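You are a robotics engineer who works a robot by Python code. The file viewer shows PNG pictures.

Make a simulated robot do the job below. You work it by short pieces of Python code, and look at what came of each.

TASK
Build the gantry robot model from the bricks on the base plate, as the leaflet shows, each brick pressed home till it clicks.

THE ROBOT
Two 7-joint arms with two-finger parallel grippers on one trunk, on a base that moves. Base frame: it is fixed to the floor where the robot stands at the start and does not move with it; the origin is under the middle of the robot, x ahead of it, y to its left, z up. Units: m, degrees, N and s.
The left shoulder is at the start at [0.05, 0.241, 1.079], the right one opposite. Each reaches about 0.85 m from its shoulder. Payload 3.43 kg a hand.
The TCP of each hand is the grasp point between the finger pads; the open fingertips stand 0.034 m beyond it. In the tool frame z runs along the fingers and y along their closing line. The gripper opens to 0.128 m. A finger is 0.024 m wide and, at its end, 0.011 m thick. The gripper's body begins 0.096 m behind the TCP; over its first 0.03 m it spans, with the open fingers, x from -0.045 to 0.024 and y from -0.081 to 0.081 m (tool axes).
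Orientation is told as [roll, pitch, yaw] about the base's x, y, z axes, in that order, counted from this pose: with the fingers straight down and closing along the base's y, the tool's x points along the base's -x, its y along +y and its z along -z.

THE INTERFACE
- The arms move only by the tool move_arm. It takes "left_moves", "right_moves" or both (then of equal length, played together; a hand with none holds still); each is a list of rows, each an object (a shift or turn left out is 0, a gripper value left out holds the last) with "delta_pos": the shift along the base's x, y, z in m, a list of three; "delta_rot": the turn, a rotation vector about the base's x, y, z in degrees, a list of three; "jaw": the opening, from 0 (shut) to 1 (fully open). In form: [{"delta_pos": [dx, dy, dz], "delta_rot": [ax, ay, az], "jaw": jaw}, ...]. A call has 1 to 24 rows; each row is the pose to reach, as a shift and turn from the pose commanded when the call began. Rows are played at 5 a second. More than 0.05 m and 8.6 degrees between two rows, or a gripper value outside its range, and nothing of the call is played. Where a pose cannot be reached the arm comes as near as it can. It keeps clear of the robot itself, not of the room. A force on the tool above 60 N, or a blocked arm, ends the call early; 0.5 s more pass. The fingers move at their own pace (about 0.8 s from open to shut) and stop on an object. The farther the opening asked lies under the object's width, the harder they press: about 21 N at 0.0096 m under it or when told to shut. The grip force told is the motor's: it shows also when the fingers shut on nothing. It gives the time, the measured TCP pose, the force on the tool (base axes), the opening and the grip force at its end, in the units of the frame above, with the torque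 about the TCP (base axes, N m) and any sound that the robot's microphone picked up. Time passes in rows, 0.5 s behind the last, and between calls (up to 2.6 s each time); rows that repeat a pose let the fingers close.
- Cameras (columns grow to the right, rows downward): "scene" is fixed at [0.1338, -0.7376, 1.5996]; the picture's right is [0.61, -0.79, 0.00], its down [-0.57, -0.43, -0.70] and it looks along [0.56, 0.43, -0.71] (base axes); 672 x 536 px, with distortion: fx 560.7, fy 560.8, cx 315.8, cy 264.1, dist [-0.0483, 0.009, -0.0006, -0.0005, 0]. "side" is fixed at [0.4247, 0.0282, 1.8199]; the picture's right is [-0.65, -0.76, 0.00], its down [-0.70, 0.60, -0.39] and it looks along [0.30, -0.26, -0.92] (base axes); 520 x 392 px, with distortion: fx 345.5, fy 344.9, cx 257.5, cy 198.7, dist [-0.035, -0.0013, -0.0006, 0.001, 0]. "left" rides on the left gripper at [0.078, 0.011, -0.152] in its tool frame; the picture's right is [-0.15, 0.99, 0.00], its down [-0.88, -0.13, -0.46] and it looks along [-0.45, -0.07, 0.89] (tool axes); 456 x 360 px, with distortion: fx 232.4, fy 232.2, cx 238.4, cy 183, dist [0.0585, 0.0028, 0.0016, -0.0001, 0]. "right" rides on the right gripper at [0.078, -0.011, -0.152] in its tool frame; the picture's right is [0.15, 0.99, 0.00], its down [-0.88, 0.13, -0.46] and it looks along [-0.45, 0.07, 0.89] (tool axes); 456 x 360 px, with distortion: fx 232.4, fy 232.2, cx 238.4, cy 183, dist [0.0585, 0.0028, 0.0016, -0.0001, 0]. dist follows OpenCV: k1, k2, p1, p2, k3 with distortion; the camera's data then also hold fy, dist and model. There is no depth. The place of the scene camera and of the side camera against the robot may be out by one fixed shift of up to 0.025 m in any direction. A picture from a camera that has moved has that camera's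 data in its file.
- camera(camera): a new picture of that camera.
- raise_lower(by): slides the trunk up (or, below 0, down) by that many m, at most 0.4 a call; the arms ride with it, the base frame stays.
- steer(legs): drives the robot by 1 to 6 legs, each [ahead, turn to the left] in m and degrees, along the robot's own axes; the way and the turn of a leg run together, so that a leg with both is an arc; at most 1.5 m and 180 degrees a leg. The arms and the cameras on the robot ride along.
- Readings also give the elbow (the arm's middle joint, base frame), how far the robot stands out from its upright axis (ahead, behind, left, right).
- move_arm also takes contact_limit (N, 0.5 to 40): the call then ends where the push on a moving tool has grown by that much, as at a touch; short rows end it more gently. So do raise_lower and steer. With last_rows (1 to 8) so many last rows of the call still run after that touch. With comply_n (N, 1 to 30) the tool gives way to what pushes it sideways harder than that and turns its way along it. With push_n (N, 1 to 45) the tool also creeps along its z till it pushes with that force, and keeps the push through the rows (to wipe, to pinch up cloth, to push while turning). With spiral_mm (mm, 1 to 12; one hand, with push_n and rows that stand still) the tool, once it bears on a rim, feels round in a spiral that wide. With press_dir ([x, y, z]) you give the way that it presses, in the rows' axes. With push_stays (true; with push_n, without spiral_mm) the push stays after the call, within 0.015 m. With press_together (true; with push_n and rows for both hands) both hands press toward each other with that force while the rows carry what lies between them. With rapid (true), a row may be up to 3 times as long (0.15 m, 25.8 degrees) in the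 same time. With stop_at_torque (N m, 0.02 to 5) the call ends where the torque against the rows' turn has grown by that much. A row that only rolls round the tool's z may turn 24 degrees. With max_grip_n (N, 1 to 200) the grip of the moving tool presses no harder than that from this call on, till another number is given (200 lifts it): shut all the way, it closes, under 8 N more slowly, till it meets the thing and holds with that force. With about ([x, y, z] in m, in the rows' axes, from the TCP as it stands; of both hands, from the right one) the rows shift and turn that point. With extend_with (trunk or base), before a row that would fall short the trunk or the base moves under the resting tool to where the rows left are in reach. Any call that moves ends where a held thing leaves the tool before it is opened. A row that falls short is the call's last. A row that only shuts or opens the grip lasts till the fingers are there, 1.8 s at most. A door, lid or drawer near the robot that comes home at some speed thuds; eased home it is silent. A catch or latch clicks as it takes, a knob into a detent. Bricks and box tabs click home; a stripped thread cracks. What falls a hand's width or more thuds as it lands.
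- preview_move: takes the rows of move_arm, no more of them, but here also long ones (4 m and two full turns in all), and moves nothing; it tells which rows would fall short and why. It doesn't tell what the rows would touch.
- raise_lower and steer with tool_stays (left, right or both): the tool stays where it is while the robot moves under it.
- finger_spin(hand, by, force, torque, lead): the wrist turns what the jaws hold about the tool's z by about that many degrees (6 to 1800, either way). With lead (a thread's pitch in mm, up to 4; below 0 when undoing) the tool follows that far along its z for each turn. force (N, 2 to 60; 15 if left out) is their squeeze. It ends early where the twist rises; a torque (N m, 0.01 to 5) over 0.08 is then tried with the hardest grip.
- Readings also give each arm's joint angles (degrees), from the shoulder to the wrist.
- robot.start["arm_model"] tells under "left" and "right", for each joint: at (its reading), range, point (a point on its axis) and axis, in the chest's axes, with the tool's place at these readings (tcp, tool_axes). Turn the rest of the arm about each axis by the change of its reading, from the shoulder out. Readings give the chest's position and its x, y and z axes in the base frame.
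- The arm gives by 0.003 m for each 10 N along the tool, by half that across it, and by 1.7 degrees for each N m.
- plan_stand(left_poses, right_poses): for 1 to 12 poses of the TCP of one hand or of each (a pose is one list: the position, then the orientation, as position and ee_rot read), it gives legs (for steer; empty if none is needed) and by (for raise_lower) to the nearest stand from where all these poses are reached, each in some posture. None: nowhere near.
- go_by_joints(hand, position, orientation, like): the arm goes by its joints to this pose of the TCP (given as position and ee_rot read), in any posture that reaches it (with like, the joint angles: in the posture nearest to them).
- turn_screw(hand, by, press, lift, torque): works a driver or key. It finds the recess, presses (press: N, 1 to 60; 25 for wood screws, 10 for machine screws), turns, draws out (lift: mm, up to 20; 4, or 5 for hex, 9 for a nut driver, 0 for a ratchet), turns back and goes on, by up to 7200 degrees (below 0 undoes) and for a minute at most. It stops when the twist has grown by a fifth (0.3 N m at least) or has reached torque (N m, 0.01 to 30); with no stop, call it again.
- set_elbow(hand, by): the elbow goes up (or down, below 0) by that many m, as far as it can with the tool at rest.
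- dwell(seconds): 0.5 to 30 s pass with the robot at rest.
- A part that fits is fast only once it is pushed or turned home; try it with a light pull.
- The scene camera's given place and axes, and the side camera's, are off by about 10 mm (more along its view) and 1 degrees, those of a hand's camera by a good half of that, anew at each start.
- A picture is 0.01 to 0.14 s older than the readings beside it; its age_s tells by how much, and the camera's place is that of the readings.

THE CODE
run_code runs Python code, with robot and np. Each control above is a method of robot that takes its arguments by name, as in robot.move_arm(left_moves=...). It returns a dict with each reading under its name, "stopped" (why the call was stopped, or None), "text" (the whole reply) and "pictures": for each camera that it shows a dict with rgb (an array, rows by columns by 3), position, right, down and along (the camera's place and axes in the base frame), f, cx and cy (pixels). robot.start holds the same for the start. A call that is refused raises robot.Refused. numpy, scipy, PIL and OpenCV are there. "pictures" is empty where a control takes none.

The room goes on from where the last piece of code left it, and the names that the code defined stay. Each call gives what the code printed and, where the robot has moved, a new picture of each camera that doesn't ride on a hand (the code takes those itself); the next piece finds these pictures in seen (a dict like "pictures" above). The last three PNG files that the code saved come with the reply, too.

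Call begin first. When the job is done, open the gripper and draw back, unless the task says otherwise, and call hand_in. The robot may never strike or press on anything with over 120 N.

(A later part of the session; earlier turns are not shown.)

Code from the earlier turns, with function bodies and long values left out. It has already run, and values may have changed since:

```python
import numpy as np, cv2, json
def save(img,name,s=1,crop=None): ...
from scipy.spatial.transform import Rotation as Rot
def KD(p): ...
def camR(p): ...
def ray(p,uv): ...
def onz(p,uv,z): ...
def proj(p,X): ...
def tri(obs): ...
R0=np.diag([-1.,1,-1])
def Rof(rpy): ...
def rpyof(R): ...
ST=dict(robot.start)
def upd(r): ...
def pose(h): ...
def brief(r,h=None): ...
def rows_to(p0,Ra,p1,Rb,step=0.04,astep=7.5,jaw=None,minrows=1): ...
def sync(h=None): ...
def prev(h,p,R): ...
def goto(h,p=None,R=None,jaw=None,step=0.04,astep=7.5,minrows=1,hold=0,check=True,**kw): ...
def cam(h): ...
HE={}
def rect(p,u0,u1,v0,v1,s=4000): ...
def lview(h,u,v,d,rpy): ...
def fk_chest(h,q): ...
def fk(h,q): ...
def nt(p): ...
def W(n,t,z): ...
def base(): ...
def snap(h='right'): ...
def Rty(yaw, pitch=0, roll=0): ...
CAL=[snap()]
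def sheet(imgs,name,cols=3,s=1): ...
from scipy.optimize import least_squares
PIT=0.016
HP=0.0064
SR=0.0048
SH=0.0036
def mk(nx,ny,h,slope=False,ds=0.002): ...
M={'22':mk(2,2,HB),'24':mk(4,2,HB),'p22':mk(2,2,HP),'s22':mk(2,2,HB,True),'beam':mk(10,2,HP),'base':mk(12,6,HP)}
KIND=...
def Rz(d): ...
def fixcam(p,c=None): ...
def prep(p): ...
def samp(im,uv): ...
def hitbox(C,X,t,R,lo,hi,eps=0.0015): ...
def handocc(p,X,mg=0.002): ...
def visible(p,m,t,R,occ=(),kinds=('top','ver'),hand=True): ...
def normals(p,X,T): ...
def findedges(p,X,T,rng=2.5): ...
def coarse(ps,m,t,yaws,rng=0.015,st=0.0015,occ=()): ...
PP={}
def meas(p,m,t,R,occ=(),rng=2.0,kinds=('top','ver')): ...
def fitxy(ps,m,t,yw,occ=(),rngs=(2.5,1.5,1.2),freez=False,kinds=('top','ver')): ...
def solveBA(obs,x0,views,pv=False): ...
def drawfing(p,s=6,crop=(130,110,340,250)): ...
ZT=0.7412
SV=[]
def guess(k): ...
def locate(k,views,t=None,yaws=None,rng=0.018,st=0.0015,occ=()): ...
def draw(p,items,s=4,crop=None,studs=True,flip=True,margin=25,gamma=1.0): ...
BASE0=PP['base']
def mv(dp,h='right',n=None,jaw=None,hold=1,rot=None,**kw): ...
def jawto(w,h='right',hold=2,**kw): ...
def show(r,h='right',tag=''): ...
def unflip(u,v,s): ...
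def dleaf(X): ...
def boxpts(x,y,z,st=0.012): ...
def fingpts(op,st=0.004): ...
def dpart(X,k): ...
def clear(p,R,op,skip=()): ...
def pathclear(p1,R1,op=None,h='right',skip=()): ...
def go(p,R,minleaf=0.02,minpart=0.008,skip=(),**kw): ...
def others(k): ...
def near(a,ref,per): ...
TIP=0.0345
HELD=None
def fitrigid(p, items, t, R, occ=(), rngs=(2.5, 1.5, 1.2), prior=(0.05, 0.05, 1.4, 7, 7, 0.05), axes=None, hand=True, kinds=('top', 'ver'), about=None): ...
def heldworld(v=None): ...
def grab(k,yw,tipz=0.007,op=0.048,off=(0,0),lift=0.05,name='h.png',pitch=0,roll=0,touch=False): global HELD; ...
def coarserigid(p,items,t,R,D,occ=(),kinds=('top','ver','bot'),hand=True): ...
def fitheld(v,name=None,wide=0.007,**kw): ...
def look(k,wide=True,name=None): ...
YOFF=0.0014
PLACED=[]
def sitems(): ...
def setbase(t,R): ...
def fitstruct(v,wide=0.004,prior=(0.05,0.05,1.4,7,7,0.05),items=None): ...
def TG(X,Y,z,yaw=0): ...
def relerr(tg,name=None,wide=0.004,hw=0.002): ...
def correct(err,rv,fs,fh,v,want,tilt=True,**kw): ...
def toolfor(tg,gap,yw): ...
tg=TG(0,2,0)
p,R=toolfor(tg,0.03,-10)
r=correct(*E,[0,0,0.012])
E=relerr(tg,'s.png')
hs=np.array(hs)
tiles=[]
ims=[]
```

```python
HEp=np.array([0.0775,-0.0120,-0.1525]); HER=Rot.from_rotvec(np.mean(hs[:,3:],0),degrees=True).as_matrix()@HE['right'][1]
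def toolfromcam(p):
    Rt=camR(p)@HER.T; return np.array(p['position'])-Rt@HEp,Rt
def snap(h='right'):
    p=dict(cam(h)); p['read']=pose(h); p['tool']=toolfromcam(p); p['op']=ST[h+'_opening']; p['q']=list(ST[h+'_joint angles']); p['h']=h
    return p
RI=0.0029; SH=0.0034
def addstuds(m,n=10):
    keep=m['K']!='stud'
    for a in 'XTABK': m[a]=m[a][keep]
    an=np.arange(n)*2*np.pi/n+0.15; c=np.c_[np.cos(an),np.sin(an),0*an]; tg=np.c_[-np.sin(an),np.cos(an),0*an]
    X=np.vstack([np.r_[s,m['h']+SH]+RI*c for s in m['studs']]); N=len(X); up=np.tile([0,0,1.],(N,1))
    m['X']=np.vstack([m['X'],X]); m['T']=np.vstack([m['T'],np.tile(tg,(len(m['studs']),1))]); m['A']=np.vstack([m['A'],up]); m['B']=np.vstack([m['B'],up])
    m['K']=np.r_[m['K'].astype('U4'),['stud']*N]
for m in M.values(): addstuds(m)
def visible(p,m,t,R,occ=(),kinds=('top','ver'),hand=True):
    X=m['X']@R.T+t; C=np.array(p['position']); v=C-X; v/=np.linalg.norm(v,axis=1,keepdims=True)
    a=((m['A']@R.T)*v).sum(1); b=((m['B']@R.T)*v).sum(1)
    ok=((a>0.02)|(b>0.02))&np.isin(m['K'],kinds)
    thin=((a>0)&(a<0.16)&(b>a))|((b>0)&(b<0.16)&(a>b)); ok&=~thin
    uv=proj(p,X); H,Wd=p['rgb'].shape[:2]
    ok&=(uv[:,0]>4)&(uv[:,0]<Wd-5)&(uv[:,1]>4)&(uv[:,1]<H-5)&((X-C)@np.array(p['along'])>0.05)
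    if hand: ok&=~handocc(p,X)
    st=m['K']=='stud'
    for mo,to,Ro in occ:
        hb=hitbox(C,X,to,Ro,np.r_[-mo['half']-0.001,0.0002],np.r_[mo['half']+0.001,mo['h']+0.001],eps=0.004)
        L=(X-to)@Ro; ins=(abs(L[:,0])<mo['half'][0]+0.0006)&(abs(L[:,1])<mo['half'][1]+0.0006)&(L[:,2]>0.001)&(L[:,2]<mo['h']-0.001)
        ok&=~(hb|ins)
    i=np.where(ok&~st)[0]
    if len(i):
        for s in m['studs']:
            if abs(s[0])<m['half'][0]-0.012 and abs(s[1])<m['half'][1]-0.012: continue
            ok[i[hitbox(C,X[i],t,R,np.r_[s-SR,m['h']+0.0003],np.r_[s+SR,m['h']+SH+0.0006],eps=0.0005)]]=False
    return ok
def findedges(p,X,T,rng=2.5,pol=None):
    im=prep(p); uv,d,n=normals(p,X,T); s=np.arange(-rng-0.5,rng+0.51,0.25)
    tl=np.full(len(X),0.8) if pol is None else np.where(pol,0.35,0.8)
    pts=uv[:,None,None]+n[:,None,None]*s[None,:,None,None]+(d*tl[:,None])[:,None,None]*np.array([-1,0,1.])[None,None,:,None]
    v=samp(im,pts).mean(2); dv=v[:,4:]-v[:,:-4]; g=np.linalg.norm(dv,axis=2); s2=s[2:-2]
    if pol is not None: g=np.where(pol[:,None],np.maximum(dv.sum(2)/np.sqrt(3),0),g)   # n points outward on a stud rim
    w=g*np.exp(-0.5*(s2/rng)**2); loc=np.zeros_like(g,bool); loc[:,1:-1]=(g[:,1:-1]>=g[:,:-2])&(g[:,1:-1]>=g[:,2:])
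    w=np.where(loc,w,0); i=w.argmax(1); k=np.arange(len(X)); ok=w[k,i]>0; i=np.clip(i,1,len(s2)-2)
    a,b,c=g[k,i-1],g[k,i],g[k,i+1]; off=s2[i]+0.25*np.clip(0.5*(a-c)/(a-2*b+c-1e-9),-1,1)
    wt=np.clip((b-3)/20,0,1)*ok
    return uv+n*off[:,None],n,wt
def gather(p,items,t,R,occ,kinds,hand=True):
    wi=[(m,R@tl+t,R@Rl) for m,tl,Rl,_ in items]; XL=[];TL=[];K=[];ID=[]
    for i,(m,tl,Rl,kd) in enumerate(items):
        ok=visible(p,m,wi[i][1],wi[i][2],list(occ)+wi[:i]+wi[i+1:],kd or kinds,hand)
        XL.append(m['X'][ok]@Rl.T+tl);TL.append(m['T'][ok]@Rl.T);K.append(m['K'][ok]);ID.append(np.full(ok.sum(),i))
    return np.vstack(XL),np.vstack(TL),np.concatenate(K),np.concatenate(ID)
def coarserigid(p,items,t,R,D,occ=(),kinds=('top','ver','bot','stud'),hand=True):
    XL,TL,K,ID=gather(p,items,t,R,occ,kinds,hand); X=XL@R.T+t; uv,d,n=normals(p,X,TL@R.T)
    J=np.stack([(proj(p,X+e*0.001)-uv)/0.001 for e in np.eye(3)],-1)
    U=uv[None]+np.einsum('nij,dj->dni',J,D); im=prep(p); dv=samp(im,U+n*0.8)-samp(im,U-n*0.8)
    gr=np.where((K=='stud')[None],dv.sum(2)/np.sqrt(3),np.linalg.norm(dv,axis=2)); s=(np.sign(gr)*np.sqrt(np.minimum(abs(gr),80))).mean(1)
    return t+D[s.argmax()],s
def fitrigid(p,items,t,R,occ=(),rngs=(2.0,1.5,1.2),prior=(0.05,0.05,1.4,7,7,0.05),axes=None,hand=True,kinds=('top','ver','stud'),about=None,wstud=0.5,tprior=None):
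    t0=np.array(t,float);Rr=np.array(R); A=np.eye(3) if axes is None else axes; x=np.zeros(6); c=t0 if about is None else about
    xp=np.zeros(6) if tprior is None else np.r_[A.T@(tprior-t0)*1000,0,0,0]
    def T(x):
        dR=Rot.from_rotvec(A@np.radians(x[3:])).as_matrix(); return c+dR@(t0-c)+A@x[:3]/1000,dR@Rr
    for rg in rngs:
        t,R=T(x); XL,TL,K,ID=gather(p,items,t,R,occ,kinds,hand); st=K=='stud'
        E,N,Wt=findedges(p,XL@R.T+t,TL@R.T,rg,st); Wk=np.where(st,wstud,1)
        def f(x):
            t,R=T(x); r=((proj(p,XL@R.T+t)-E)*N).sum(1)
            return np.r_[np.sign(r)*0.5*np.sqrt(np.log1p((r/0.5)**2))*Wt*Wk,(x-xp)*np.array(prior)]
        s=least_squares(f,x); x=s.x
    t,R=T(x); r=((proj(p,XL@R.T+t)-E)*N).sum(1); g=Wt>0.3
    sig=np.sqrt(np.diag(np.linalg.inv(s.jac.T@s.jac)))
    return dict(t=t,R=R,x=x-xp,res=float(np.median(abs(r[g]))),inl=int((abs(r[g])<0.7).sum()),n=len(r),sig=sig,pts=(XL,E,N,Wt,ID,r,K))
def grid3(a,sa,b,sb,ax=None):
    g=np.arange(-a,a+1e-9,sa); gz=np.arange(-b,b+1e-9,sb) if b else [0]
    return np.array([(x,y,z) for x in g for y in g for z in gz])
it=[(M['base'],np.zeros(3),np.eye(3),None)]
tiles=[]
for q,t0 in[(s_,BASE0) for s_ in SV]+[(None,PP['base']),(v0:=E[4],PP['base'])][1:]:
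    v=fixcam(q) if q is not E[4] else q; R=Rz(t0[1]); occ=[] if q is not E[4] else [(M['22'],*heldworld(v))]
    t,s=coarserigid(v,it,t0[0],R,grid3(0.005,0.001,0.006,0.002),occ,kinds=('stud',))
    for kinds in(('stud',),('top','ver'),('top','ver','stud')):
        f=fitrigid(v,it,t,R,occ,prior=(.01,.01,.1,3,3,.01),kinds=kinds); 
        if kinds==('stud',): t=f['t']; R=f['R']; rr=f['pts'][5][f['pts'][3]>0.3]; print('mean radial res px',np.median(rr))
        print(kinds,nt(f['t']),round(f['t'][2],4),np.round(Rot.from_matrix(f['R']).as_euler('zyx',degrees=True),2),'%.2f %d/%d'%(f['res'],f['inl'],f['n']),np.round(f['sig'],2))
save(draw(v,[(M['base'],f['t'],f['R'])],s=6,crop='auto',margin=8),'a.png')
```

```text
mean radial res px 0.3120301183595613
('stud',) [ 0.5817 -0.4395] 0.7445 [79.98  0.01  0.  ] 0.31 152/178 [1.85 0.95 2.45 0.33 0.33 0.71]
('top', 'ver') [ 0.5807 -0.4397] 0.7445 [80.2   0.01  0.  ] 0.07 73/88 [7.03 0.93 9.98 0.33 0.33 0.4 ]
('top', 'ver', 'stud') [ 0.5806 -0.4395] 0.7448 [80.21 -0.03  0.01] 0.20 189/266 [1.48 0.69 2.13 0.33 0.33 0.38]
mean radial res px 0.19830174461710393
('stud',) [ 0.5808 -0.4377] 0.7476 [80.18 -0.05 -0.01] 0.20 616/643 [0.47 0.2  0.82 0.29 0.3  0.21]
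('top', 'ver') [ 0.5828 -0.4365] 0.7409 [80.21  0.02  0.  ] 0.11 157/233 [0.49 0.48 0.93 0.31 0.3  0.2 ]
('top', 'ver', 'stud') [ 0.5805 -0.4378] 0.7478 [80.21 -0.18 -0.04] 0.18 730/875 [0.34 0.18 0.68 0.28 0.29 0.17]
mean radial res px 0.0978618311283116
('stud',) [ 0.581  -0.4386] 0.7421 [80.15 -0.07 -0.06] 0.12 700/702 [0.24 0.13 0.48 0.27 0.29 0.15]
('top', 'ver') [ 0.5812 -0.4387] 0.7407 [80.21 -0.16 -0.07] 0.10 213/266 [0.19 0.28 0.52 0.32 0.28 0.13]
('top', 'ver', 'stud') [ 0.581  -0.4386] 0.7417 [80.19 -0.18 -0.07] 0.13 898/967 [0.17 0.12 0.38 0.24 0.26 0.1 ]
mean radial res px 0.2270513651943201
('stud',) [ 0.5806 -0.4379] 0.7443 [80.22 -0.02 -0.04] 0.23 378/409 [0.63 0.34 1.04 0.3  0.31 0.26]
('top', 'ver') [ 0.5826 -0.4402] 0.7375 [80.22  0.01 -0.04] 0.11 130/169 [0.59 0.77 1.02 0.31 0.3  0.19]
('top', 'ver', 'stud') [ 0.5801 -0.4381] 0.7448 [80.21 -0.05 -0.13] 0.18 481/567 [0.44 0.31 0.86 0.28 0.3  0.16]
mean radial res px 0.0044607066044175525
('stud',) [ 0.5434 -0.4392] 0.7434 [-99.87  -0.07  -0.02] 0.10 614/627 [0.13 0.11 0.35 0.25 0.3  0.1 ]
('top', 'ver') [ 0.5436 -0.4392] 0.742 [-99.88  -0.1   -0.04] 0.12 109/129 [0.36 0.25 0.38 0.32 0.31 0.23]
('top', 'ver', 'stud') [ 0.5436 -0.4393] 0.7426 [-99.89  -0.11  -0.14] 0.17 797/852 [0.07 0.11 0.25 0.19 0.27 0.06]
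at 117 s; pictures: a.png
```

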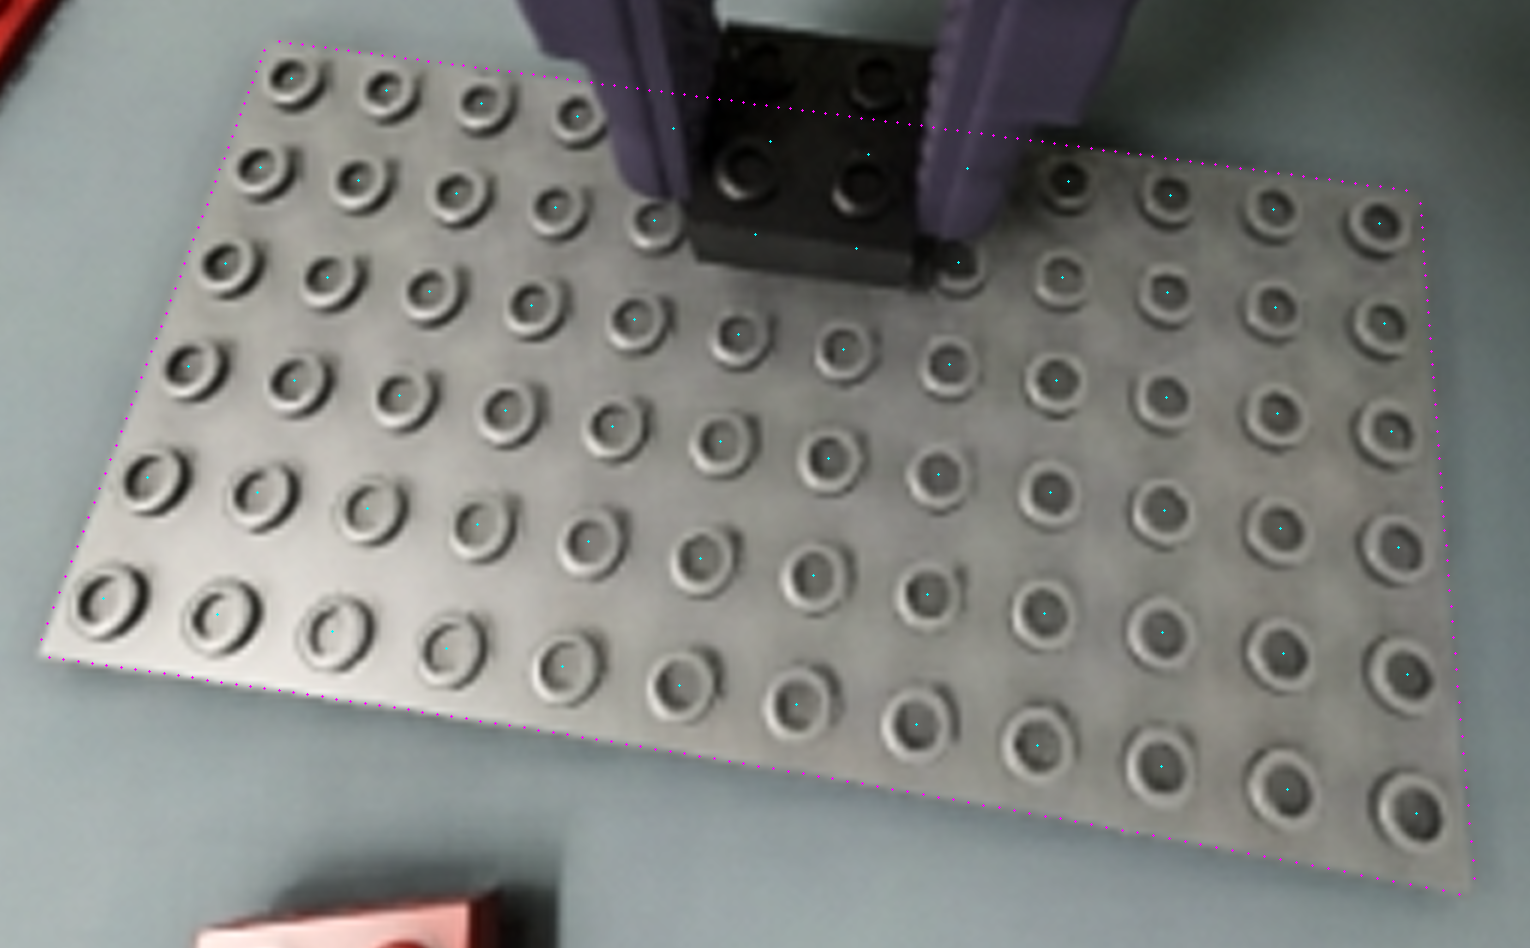

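```python
SH=0.0045
for m in M.values(): addstuds(m)
for q in(CAL[0],CAL[2],CAL[7],CAL[8]):
    v=fixcam(q)
    for k in('orange24','blueA','whiteC'):
        m=M[KIND[k]]; it=[(m,np.zeros(3),np.eye(3),None)]; t,y=PP[k]
        if visible(v,m,t,Rz(y),kinds=('stud',)).sum()<len(m['studs'])*9: continue
        t,_=coarserigid(v,it,t,Rz(y),grid3(0.003,0.0005,0,0))
        a=fitrigid(v,it,t,Rz(y),kinds=('top','ver'),prior=(.01,.01,9,9,9,.01)); b=fitrigid(v,it,a['t'],a['R'],kinds=('stud',),prior=(.01,.01,9,9,9,.01))
        d=a['t']+[0,0,m['h']]-v['position']; print(k,np.round((b['t']-a['t'])*1000,2),'view dir',np.round(d[:2]/-d[2],2),b['inl'],b['n'])
def fitstruct(v,wide=0.004,prior=(0.02,0.02,0.3,5,5,0.02),items=None):
    items=items or sitems(); t0,y=PP['base']; R=Rz(y); occ=[]; t=t0
    if HELD: occ=[(M[KIND[HELD['k']]],*heldworld(v))]
    if wide: t,s=coarserigid(v,items,t0,R,grid3(wide,0.001,0.004,0.002),occ,kinds=('top','ver','stud'))
    f=fitrigid(v,items,t,R,occ,prior=prior,tprior=t0); setbase(f['t'],f['R'])
    print(' struct',np.round(nt(f['t']),4),'yaw %.2f'%PP['base'][1],'dz %.2f tilt %.2f %.2f'%tuple(f['x'][2:5]),'res %.2f inl %d/%d'%(f['res'],f['inl'],f['n']),'sig',np.round(f['sig'],2))
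    return f
def fitheld(v,name=None,wide=0.007,prior=(0.02,0.3,1.4,7,3,1.0),kinds=('top','ver','bot','stud'),store=True):
    pt,Rt=v['tool']; t0,R=heldworld(v); m=M[KIND[HELD['k']]]; it=[(m,np.zeros(3),np.eye(3),None)]; t=t0
    if wide: t,s=coarserigid(v,it,t0,R,np.arange(-wide,wide+1e-9,0.0004)[:,None]*Rt[:,0])
    f=fitrigid(v,it,t,R,axes=Rt,prior=prior,kinds=kinds,tprior=t0,wstud=0.35)
    tl,Rl=Rt.T@(f['t']-pt),Rt.T@f['R']; f['tl']=tl;f['Rl']=Rl
    if store: HELD['t']=np.r_[tl[:2],HELD['t'][2]]
    print(' held mm',np.round(tl*1000,2),'rpy',np.round(Rot.from_matrix(R0@Rl).as_euler('xyz',degrees=True),2),'res %.2f inl %d/%d'%(f['res'],f['inl'],f['n']),'sig',np.round(f['sig'],2))
    if name: save(draw(v,[(m,f['t'],f['R'])],s=8,crop='auto',margin=25,gamma=0.7),name)
    return f
HELD['t']=np.array([0.0025,0.0014,0.0413]); HELD['R']=R0@Rz(90)
v=fixcam(snap()); fitheld(v,prior=(0.02,0.1,0.05,7,3,1.0),store=False)
E=relerr(tg,'s.png')
```

```text
orange24 [-0.21  0.3  -0.  ] view dir [-0.25  0.29] 66 80
blueA [-0.02 -0.02 -0.  ] view dir [0.22 0.  ] 39 40
whiteC [ 0.02  0.27 -0.  ] view dir [0.28 0.54] 31 40
orange24 [-0.01  0.24  0.  ] view dir [-0.05  0.29] 47 80
blueA [0.33 0.07 0.  ] view dir [ 0.43 -0.01] 37 40
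orange24 [-0.07 -0.08  0.  ] view dir [-0.14  0.66] 80 80
blueA [-0.13 -0.11  0.  ] view dir [0.44 0.31] 40 40
whiteC [ 0.14  0.3  -0.  ] view dir [0.51 0.98] 39 40
blueA [ 0.03  0.78 -0.  ] view dir [0.21 0.16] 28 40
 held mm [ 2.89  1.01 44.77] rpy [-0.09  0.   90.03] res 0.21 inl 76/104 sig [0.63 0.33 1.53 0.14 0.32 0.77]
 held mm [ 4.15  0.83 41.73] rpy [-0.09  0.   89.78] res 0.30 inl 76/106 sig [0.33 0.32 0.66 0.14 0.32 0.79]
 struct [ 0.5434 -0.4392] yaw -99.87 dz 0.95 tilt -0.04 -0.07 res 0.10 inl 725/757 sig [0.11 0.09 0.24 0.15 0.18 0.09]
 => err mm [ 0.4  -1.14 12.72] rot [ 0.19  0.48 -0.16]
at 117 s; pictures: s.png
```

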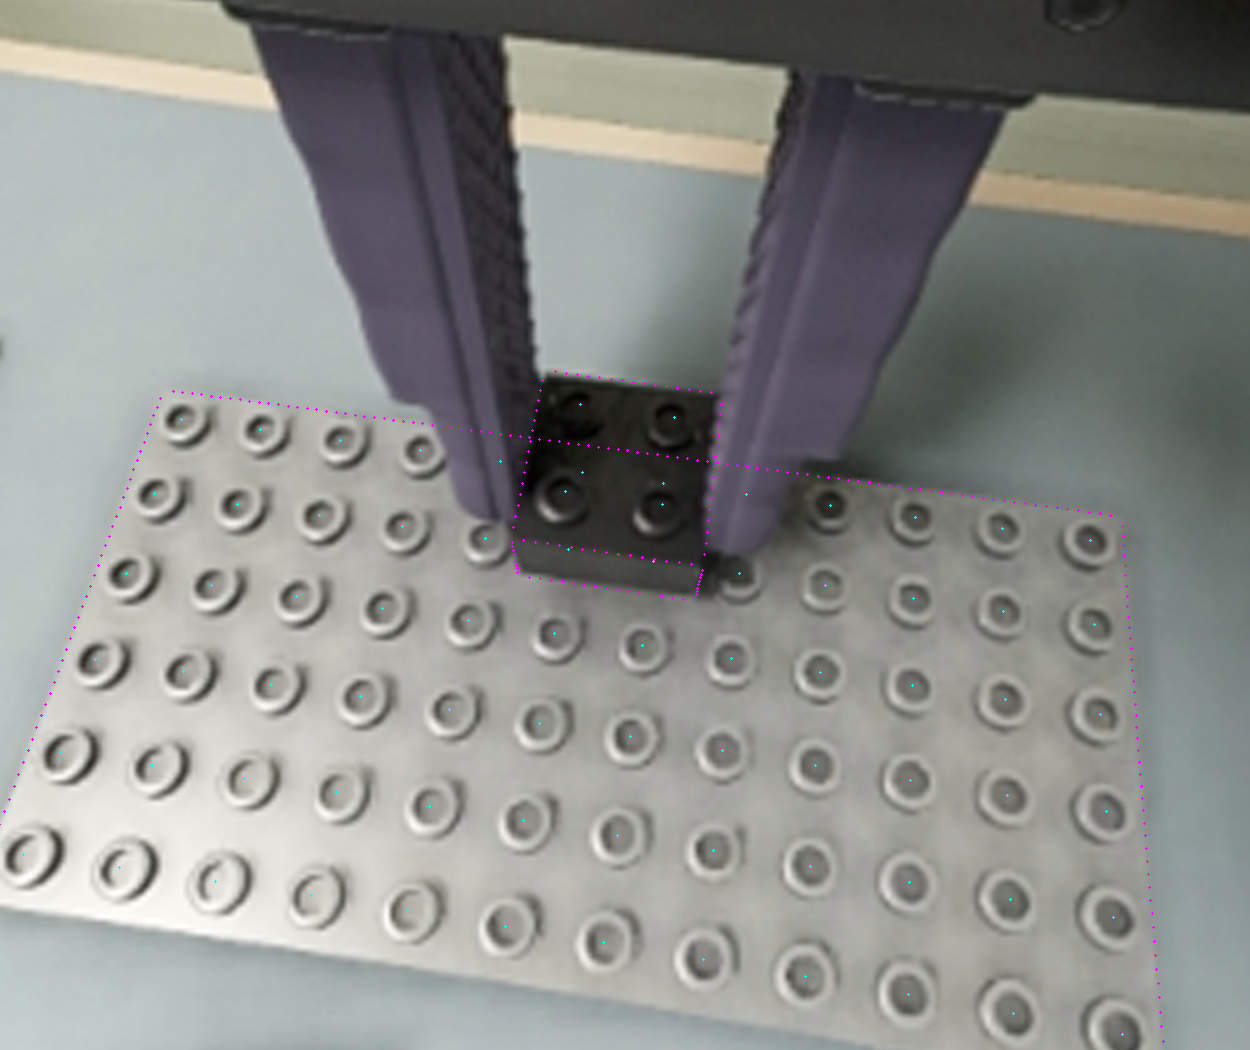

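```python
for kinds in(('top','ver','bot'),('stud',)): fitheld(E[4],prior=(0.02,0.1,0.05,7,3,1.0),store=False,kinds=kinds)
HELD['t'][2]=0.0425
E=relerr(tg); r=correct(*E,[0,0,0.007]); E=relerr(tg)
r=correct(*E,[0,0,0.0065],tilt=False); E=relerr(tg)
r=mv([0,0,-0.010],n=20,hold=0,contact_limit=3); show(r)
E=relerr(tg,'s.png')
```

```text
held mm [ 2.95  0.98 44.65] rpy [-0.1   0.   89.99] res 0.17 inl 59/64 sig [0.63 0.33 1.53 0.14 0.32 0.77]
 held mm [ 4.92  1.41 41.58] rpy [-0.  0. 90.] res 0.21 inl 27/40 sig [ 4.97  1.2  11.48  0.14  0.33  0.98]
 held mm [ 3.72  0.88 42.8 ] rpy [-0.1   0.   89.85] res 0.27 inl 77/106 sig [0.32 0.31 0.65 0.14 0.32 0.77]
 struct [ 0.5434 -0.4392] yaw -99.88 dz 0.94 tilt -0.05 -0.06 res 0.10 inl 726/757 sig [0.11 0.09 0.24 0.15 0.18 0.09]
 => err mm [ 0.34 -0.7  11.67] rot [ 0.21  0.48 -0.09]
 held mm [ 3.61  0.93 42.83] rpy [-0.08  0.   89.9 ] res 0.30 inl 77/106 sig [0.33 0.3  0.66 0.14 0.33 0.81]
 struct [ 0.5441 -0.4388] yaw -99.76 dz 0.84 tilt -0.05 -0.07 res 0.11 inl 808/852 sig [0.07 0.09 0.21 0.14 0.18 0.06]
 => err mm [-0.56  0.2   7.08] rot [-0.17  0.07 -0.04]
 held mm [ 3.6   0.95 42.85] rpy [-0.08  0.   89.92] res 0.30 inl 74/106 sig [0.33 0.3  0.66 0.14 0.33 0.81]
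 struct [ 0.5427 -0.4393] yaw -99.94 dz 0.15 tilt 0.01 -0.04 res 0.11 inl 809/852 sig [0.07 0.09 0.21 0.14 0.18 0.06]
 => err mm [0.88 0.29 7.05] rot [-0.24  0.1  -0.01]
 p [0.898, -0.629, 0.7959] rpy [0.0, 0.2, -9.8] F [-0.5, -1.2, 0.6] T [0.01, 0.05, -0.01] op 0.0307 g 21.5 stopped in row 8 (right hand): the force on the tool changed by as much as was asked; the commanded pose now lies on the row's line, as far along as the tool got
 held mm [ 3.59  0.99 42.85] rpy [-0.07  0.   89.91] res 0.29 inl 80/106 sig [0.33 0.29 0.65 0.14 0.33 0.8 ]
 struct [ 0.543  -0.4401] yaw -99.87 dz 1.01 tilt -0.01 -0.04 res 0.11 inl 814/849 sig [0.06 0.09 0.2  0.14 0.18 0.06]
 => err mm [ 1.15 -0.05  5.37] rot [-0.25  0.05 -0.02]
at 120 s; pictures: scene, side, s.png
```

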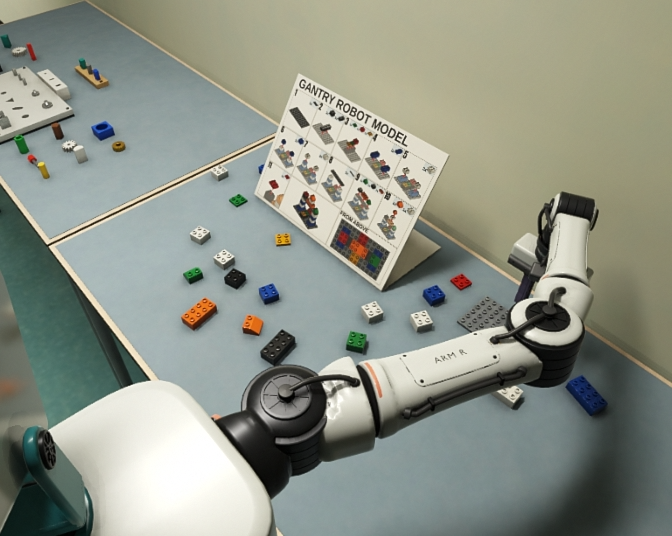

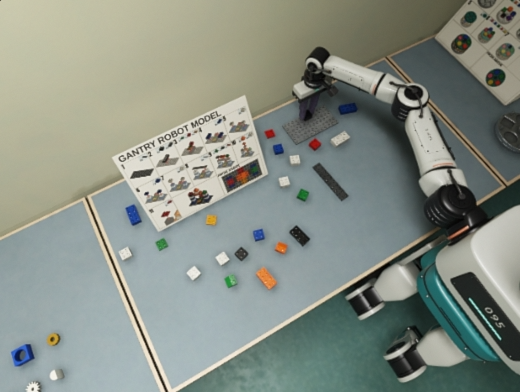

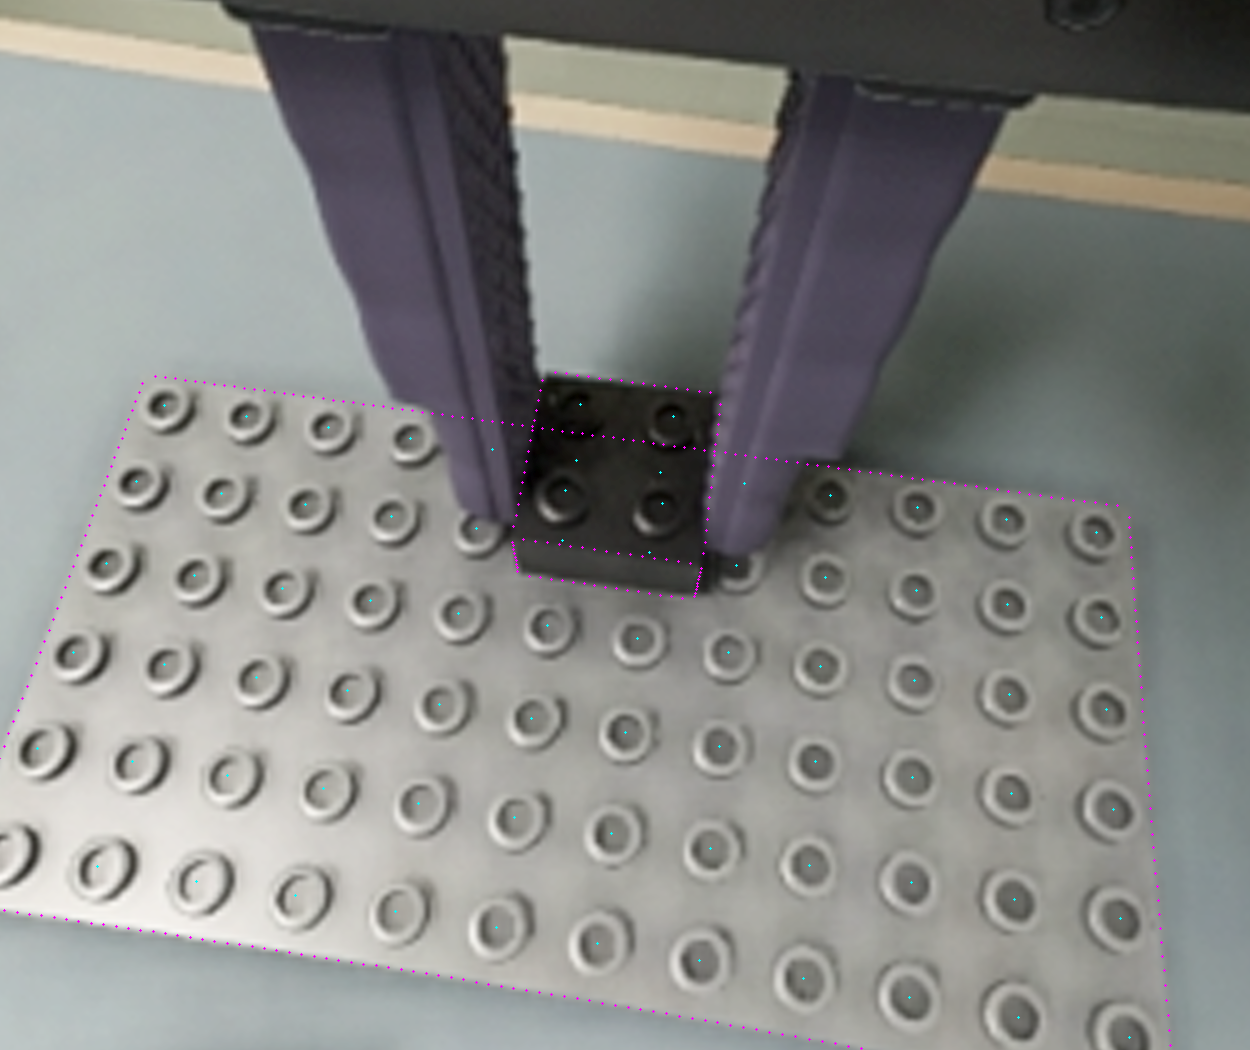

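```python
r=correct(*E,[0,0,0.0058],tilt=False); E=relerr(tg)
def press(n=25,sp=2,rows=4):
    kw=dict(push_n=n); 
    if sp: kw['spiral_mm']=sp
    r=upd(robot.move_arm(right_moves=[dict(delta_pos=[0,0,0])]*rows,**kw)); show(r,tag=' press'); return r
r=press(25,2); print(r['text'])
E=relerr(tg,'s.png')
```

```text
held mm [ 3.62  0.92 42.83] rpy [-0.08  0.   89.88] res 0.30 inl 76/106 sig [0.33 0.3  0.65 0.14 0.33 0.79]
 struct [ 0.5436 -0.4397] yaw -99.87 dz 1.04 tilt -0.01 -0.07 res 0.11 inl 817/850 sig [0.06 0.09 0.19 0.14 0.18 0.06]
 => err mm [-0.23 -0.09  5.32] rot [-0.21  0.09 -0.05]
 press p [0.9013, -0.6278, 0.7918] rpy [0.3, 1.4, -11.6] F [-0.9, -0.6, 4.4] T [0.08, 0.07, 0.17] op 0.0307 g 21.3 the right tool went since the first touch: [0.0022, 0.0001, -0.0035] | heard: click | stopped in row 4 (right hand): it sank and bears again, or is held from two sides; the commanded pose is now the measured one
clock: 134.1
left_position: [-0.0405, -0.0331, 0.9799]
left_ee_rot: [0.2, 0.1, 79.0]
left_ft_force: [-0.3, 0.1, 0.4]
left_mean force: [0.01, 0.02, 0.07]
left_wrist_torque: [0.0, -0.04, 0.02]
left_opening: 0.1279
left_grasp_force: 0.1
left_joint angles: [111.8, 47.3, -91.6, 99.5, -72.9, 102.0, -126.0]
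left_elbow: [-0.2954, -0.1759, 1.1499]
right_position: [0.9013, -0.6278, 0.7918]
right_ee_rot: [0.3, 1.4, -11.6]
right_ft_force: [-0.9, -0.6, 4.4]
right_mean force: [0.33, -0.7, 7.64]
right_wrist_torque: [0.08, 0.07, 0.17]
right_opening: 0.0307
right_grasp_force: 21.3
right_joint angles: [88.3, 113.7, -100.1, 48.4, -80.9, 83.0, -155.8]
right_elbow: [0.6128, -0.6751, 1.0655]
right joints allow a turn about the tool's z of: [330.0, -10.0]
the right tool went since the first touch: [0.0022, 0.0001, -0.0035]
trunk travel left (down, up): [-0.239, 0.162]
robot x, y, heading: [0.1015, -0.5145, 78.6]
stands out: [0.495, 0.28, 0.519, 0.858]
chest position: [0.0991, -0.5165, 1.0668]
chest axes: [[0.1956, 0.9807, 0.0], [-0.9807, 0.1956, -0.0008], [-0.0008, 0.0001, 1.0]]
heard: click
stopped in row 4 (right hand): it sank and bears again, or is held from two sides; the commanded pose is now the measured one
 held mm [ 3.38  1.09 42.79] rpy [-0.07  0.   90.05] res 0.28 inl 81/106 sig [0.32 0.29 0.66 0.14 0.33 0.8 ]
 struct [ 0.5443 -0.437 ] yaw -100.97 dz 0.89 tilt -0.02 -0.05 res 0.11 inl 793/844 sig [0.06 0.09 0.21 0.14 0.18 0.06]
 => err mm [ 0.19 -0.25  0.74] rot [-1.38  0.4  -0.66]
at 134 s; pictures: scene, side, s.png
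```

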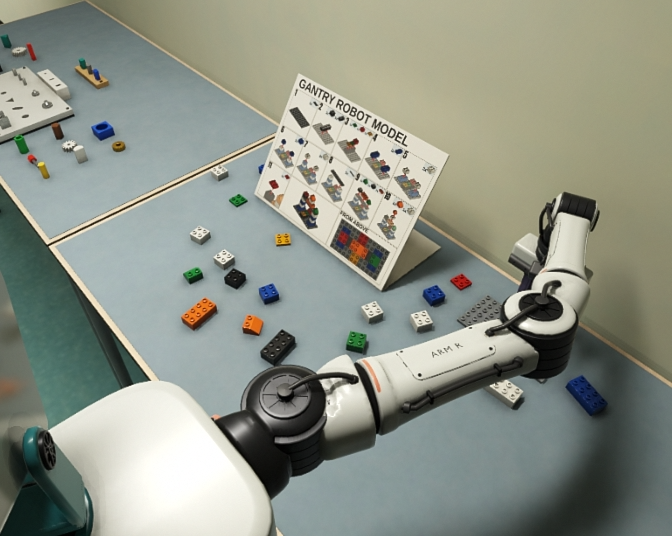

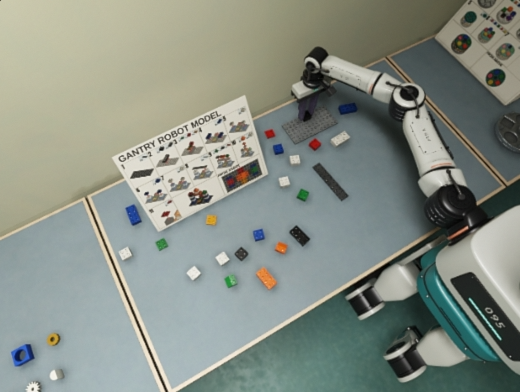

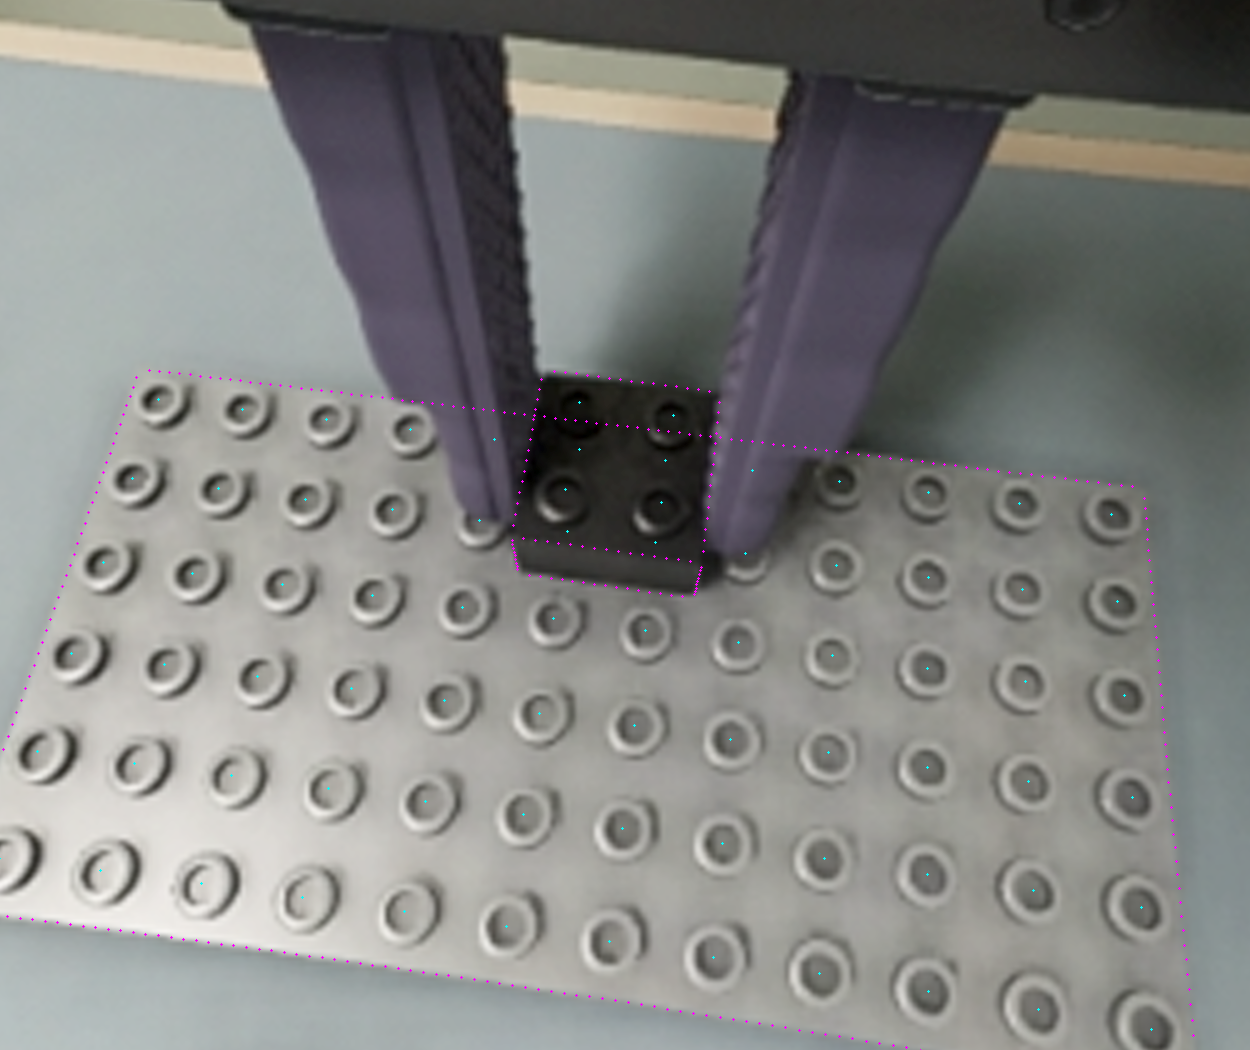

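```python
r=mv([0,0,0.004],n=4,hold=2,rot=[0,-1.2,0],contact_limit=12); show(r); E=relerr(tg)
r=mv([0,0,-0.007],n=10,hold=0,contact_limit=3); show(r)
def release(tg,w=0.042,up=0.035,name='s.png'):
    global HELD
    k=HELD['k']; r=jawto(w); show(r,tag=' open')
    PLACED.append((k,tg[0],tg[1])); HELD=None; t,y=PP['base']; setbase(t,Rz(y))
    r=mv([0,0,up],n=max(3,int(up/0.008)),hold=2); show(r,tag=' up')
    return verify(k,name)
def verify(k,name='s.png',crop=(110,50,360,260)):
    v=fixcam(snap()); its=sitems(); i=1+[a[0] for a in PLACED].index(k)
    fs=fitstruct(v); 
    m,tl,Rl,_=its[i]; occ=[(a,fs['R']@b+fs['t'],fs['R']@c) for j,(a,b,c,_) in enumerate(its) if j!=i]
    f=fitrigid(v,[(m,np.zeros(3),np.eye(3),None)],fs['R']@tl+fs['t'],fs['R']@Rl,occ,axes=fs['R'],prior=(0.05,0.05,3,7,7,0.05),kinds=('top','ver','stud'))
    print(' seat',k,'dx dy dz',np.round(f['x'][:3],2),'rot',np.round(f['x'][3:],2),'res %.2f inl %d/%d'%(f['res'],f['inl'],f['n']))
    if name: save(draw(v,[(a,fs['R']@b+fs['t'],fs['R']@c) for a,b,c,_ in its[1:]],s=5,crop=crop,gamma=0.75),name)
    return v
v=release(tg)
```

```text
p [0.9017, -0.6278, 0.7945] rpy [-0.1, 0.1, -11.6] F [0.0, -0.4, 0.1] T [0.03, -0.02, 0.01] op 0.0307 g 20.7 
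 held mm [ 3.37  1.1  42.83] rpy [-0.07  0.   90.03] res 0.29 inl 84/106 sig [0.32 0.29 0.66 0.14 0.33 0.8 ]
 struct [ 0.5461 -0.437 ] yaw -101.13 dz 2.13 tilt -0.22 -0.19 res 0.19 inl 803/844 sig [0.07 0.1  0.23 0.15 0.18 0.06]
 => err mm [ 0.1  -0.27  1.31] rot [-0.33  0.15 -0.44]
 p [0.9005, -0.627, 0.7924] rpy [0.0, 0.2, -11.6] F [0.7, -0.5, -0.1] T [0.11, 0.01, -0.01] op 0.0307 g 21.2 heard: pop | stopped in row 7 (right hand): the force on the tool changed by as much as was asked; the commanded pose now lies on the row's line, as far along as the tool got
 open p [0.9005, -0.627, 0.7924] rpy [0.0, 0.2, -11.6] F [0.1, 0.8, 0.2] T [-0.02, -0.01, 0.02] op 0.0419 g 0.1 
 up p [0.9005, -0.6268, 0.8263] rpy [0.0, 0.2, -11.6] F [0.5, -0.7, 0.1] T [0.0, -0.01, -0.01] op 0.0419 g 0.0 
 struct [ 0.5455 -0.4368] yaw -101.36 dz 0.41 tilt 0.01 -0.06 res 0.11 inl 912/990 sig [0.07 0.09 0.26 0.15 0.19 0.07]
 seat blackB dx dy dz [ 0.17 -0.08 -0.01] rot [ 0.   -0.   -0.27] res 0.14 inl 93/118
at 140 s; pictures: scene, side, s.png
```

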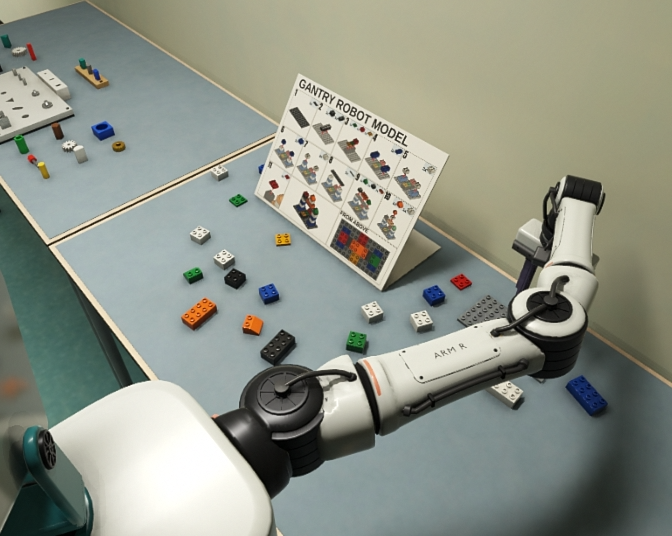

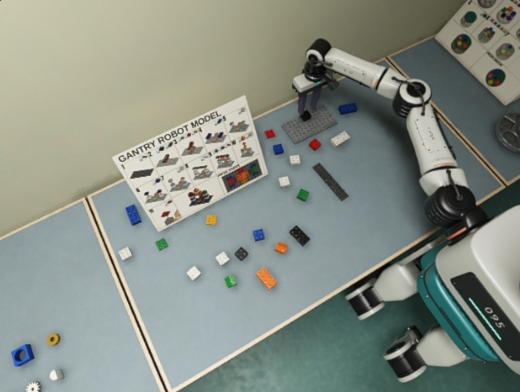

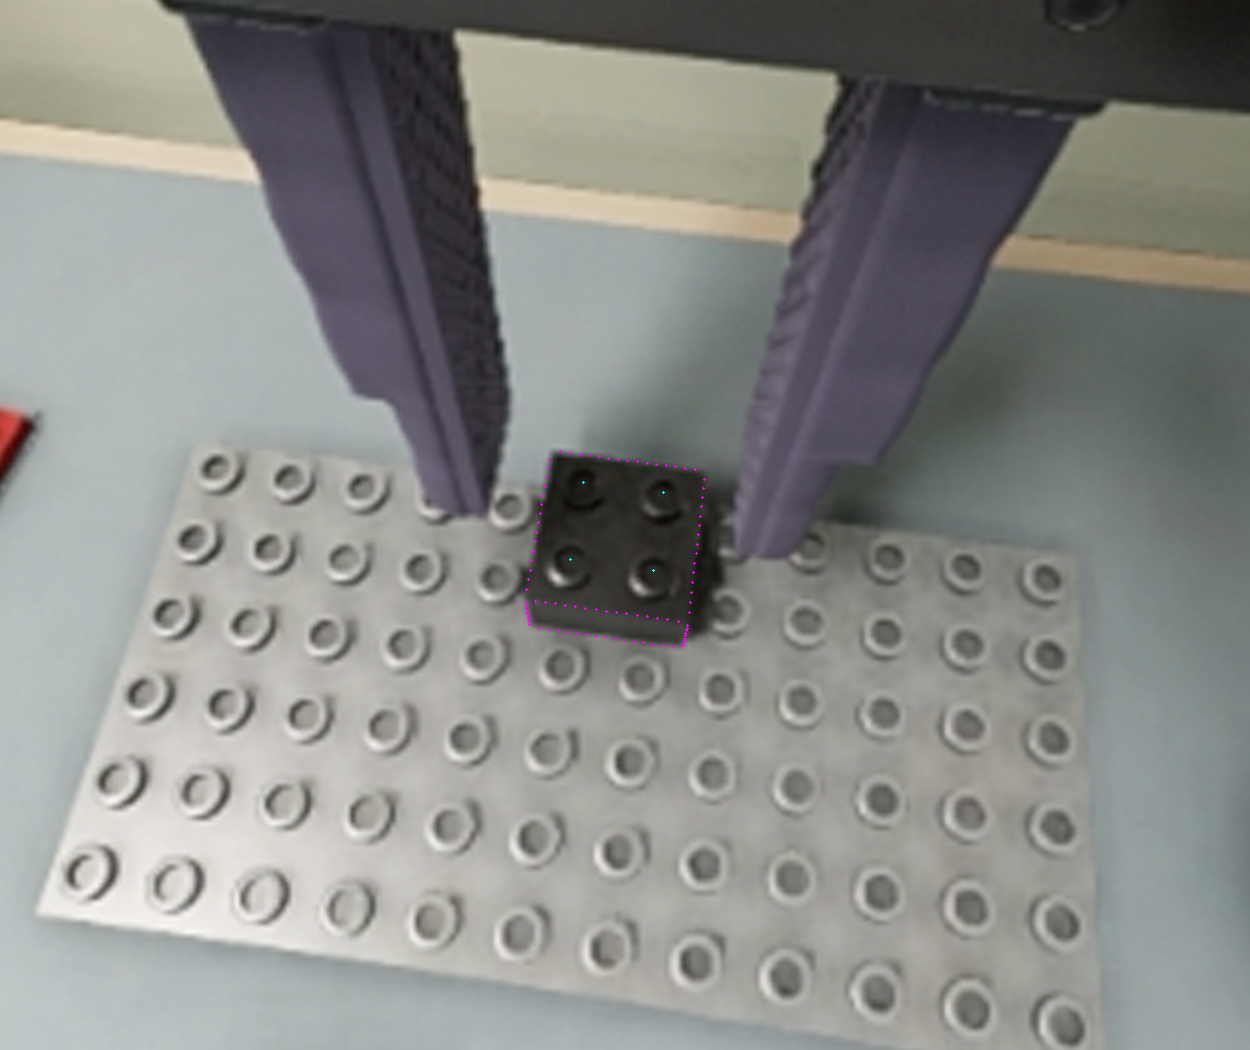

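```python
def tamp(k,force=25,off=(0,0),yw=None,w=0.0,up=0.03,name='s.png',step=0.0005):
    t,y=PP[k]; m=M[KIND[k]]; yw=ST['right_ee_rot'][2] if yw is None else yw; R=Rty(near(y,yw,90))
    top=t+Rz(PP['base'][1])@np.r_[off,0]+np.array([0,0,m['h']+SH])
    def at(g): return top+np.array([0,0,g+TIP])-R[:,1]*YOFF
    p0=pose('right')[0]
    if p0[2]<at(0.012)[2]: mv([0,0,at(0.014)[2]-p0[2]])
    r=goto('right',at(0.014),R,jaw=w/0.128,hold=4,step=0.02)
    v=fixcam(snap()); fs=fitstruct(v); t,y=PP[k]
    top=t+Rz(PP['base'][1])@np.r_[off,0]+np.array([0,0,m['h']+SH+fs['x'][2]/1000]); d=at(0.004)-v['tool'][0]
    r=mv(d,n=4,hold=1,contact_limit=4)
    r=mv([0,0,-0.010],n=12,hold=0,contact_limit=3); show(r,tag=' touch'); z0=r['right_position'][2]
    r=mv([0,0,-24*step],n=24,hold=0,contact_limit=force); show(r,tag=' tamp'); heard='click' in r['text']
    r=mv([0,0,up],n=5,hold=2); show(r,tag=' up')
    return heard
tamp('blackB',25)
v=verify('blackB')
```

```text
struct [ 0.5452 -0.4381] yaw -101.36 dz 0.74 tilt -0.02 -0.02 res 0.11 inl 807/864 sig [0.12 0.09 0.26 0.15 0.18 0.09]
 touch p [0.8973, -0.627, 0.8049] rpy [0.4, -0.2, -11.3] F [0.1, -0.4, 0.3] T [-0.06, -0.01, -0.01] op 0.0 g 15.8 stopped in row 9 (right hand): the force on the tool changed by as much as was asked; the commanded pose now lies on the row's line, as far along as the tool got
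 tamp p [0.8982, -0.6273, 0.8057] rpy [0.4, -0.3, -11.3] F [0.6, -0.4, 5.7] T [-0.07, 0.03, -0.02] op 0.0 g 15.8 heard: click | stopped in row 23 (right hand): the force on the tool changed by as much as was asked; the commanded pose now lies on the row's line, as far along as the tool got
 up p [0.8976, -0.626, 0.8328] rpy [0.5, -0.2, -11.3] F [-0.5, -0.6, -0.3] T [-0.03, 0.0, -0.02] op 0.0 g 16.2 
 struct [ 0.5469 -0.4361] yaw -101.33 dz -0.51 tilt -0.03 -0.02 res 0.11 inl 826/897 sig [0.12 0.09 0.31 0.16 0.18 0.1 ]
 seat blackB dx dy dz [ 0.54  0.3  -0.01] rot [ 0.    0.   -2.31] res 0.15 inl 54/69
at 151 s; pictures: scene, side, s.png
```

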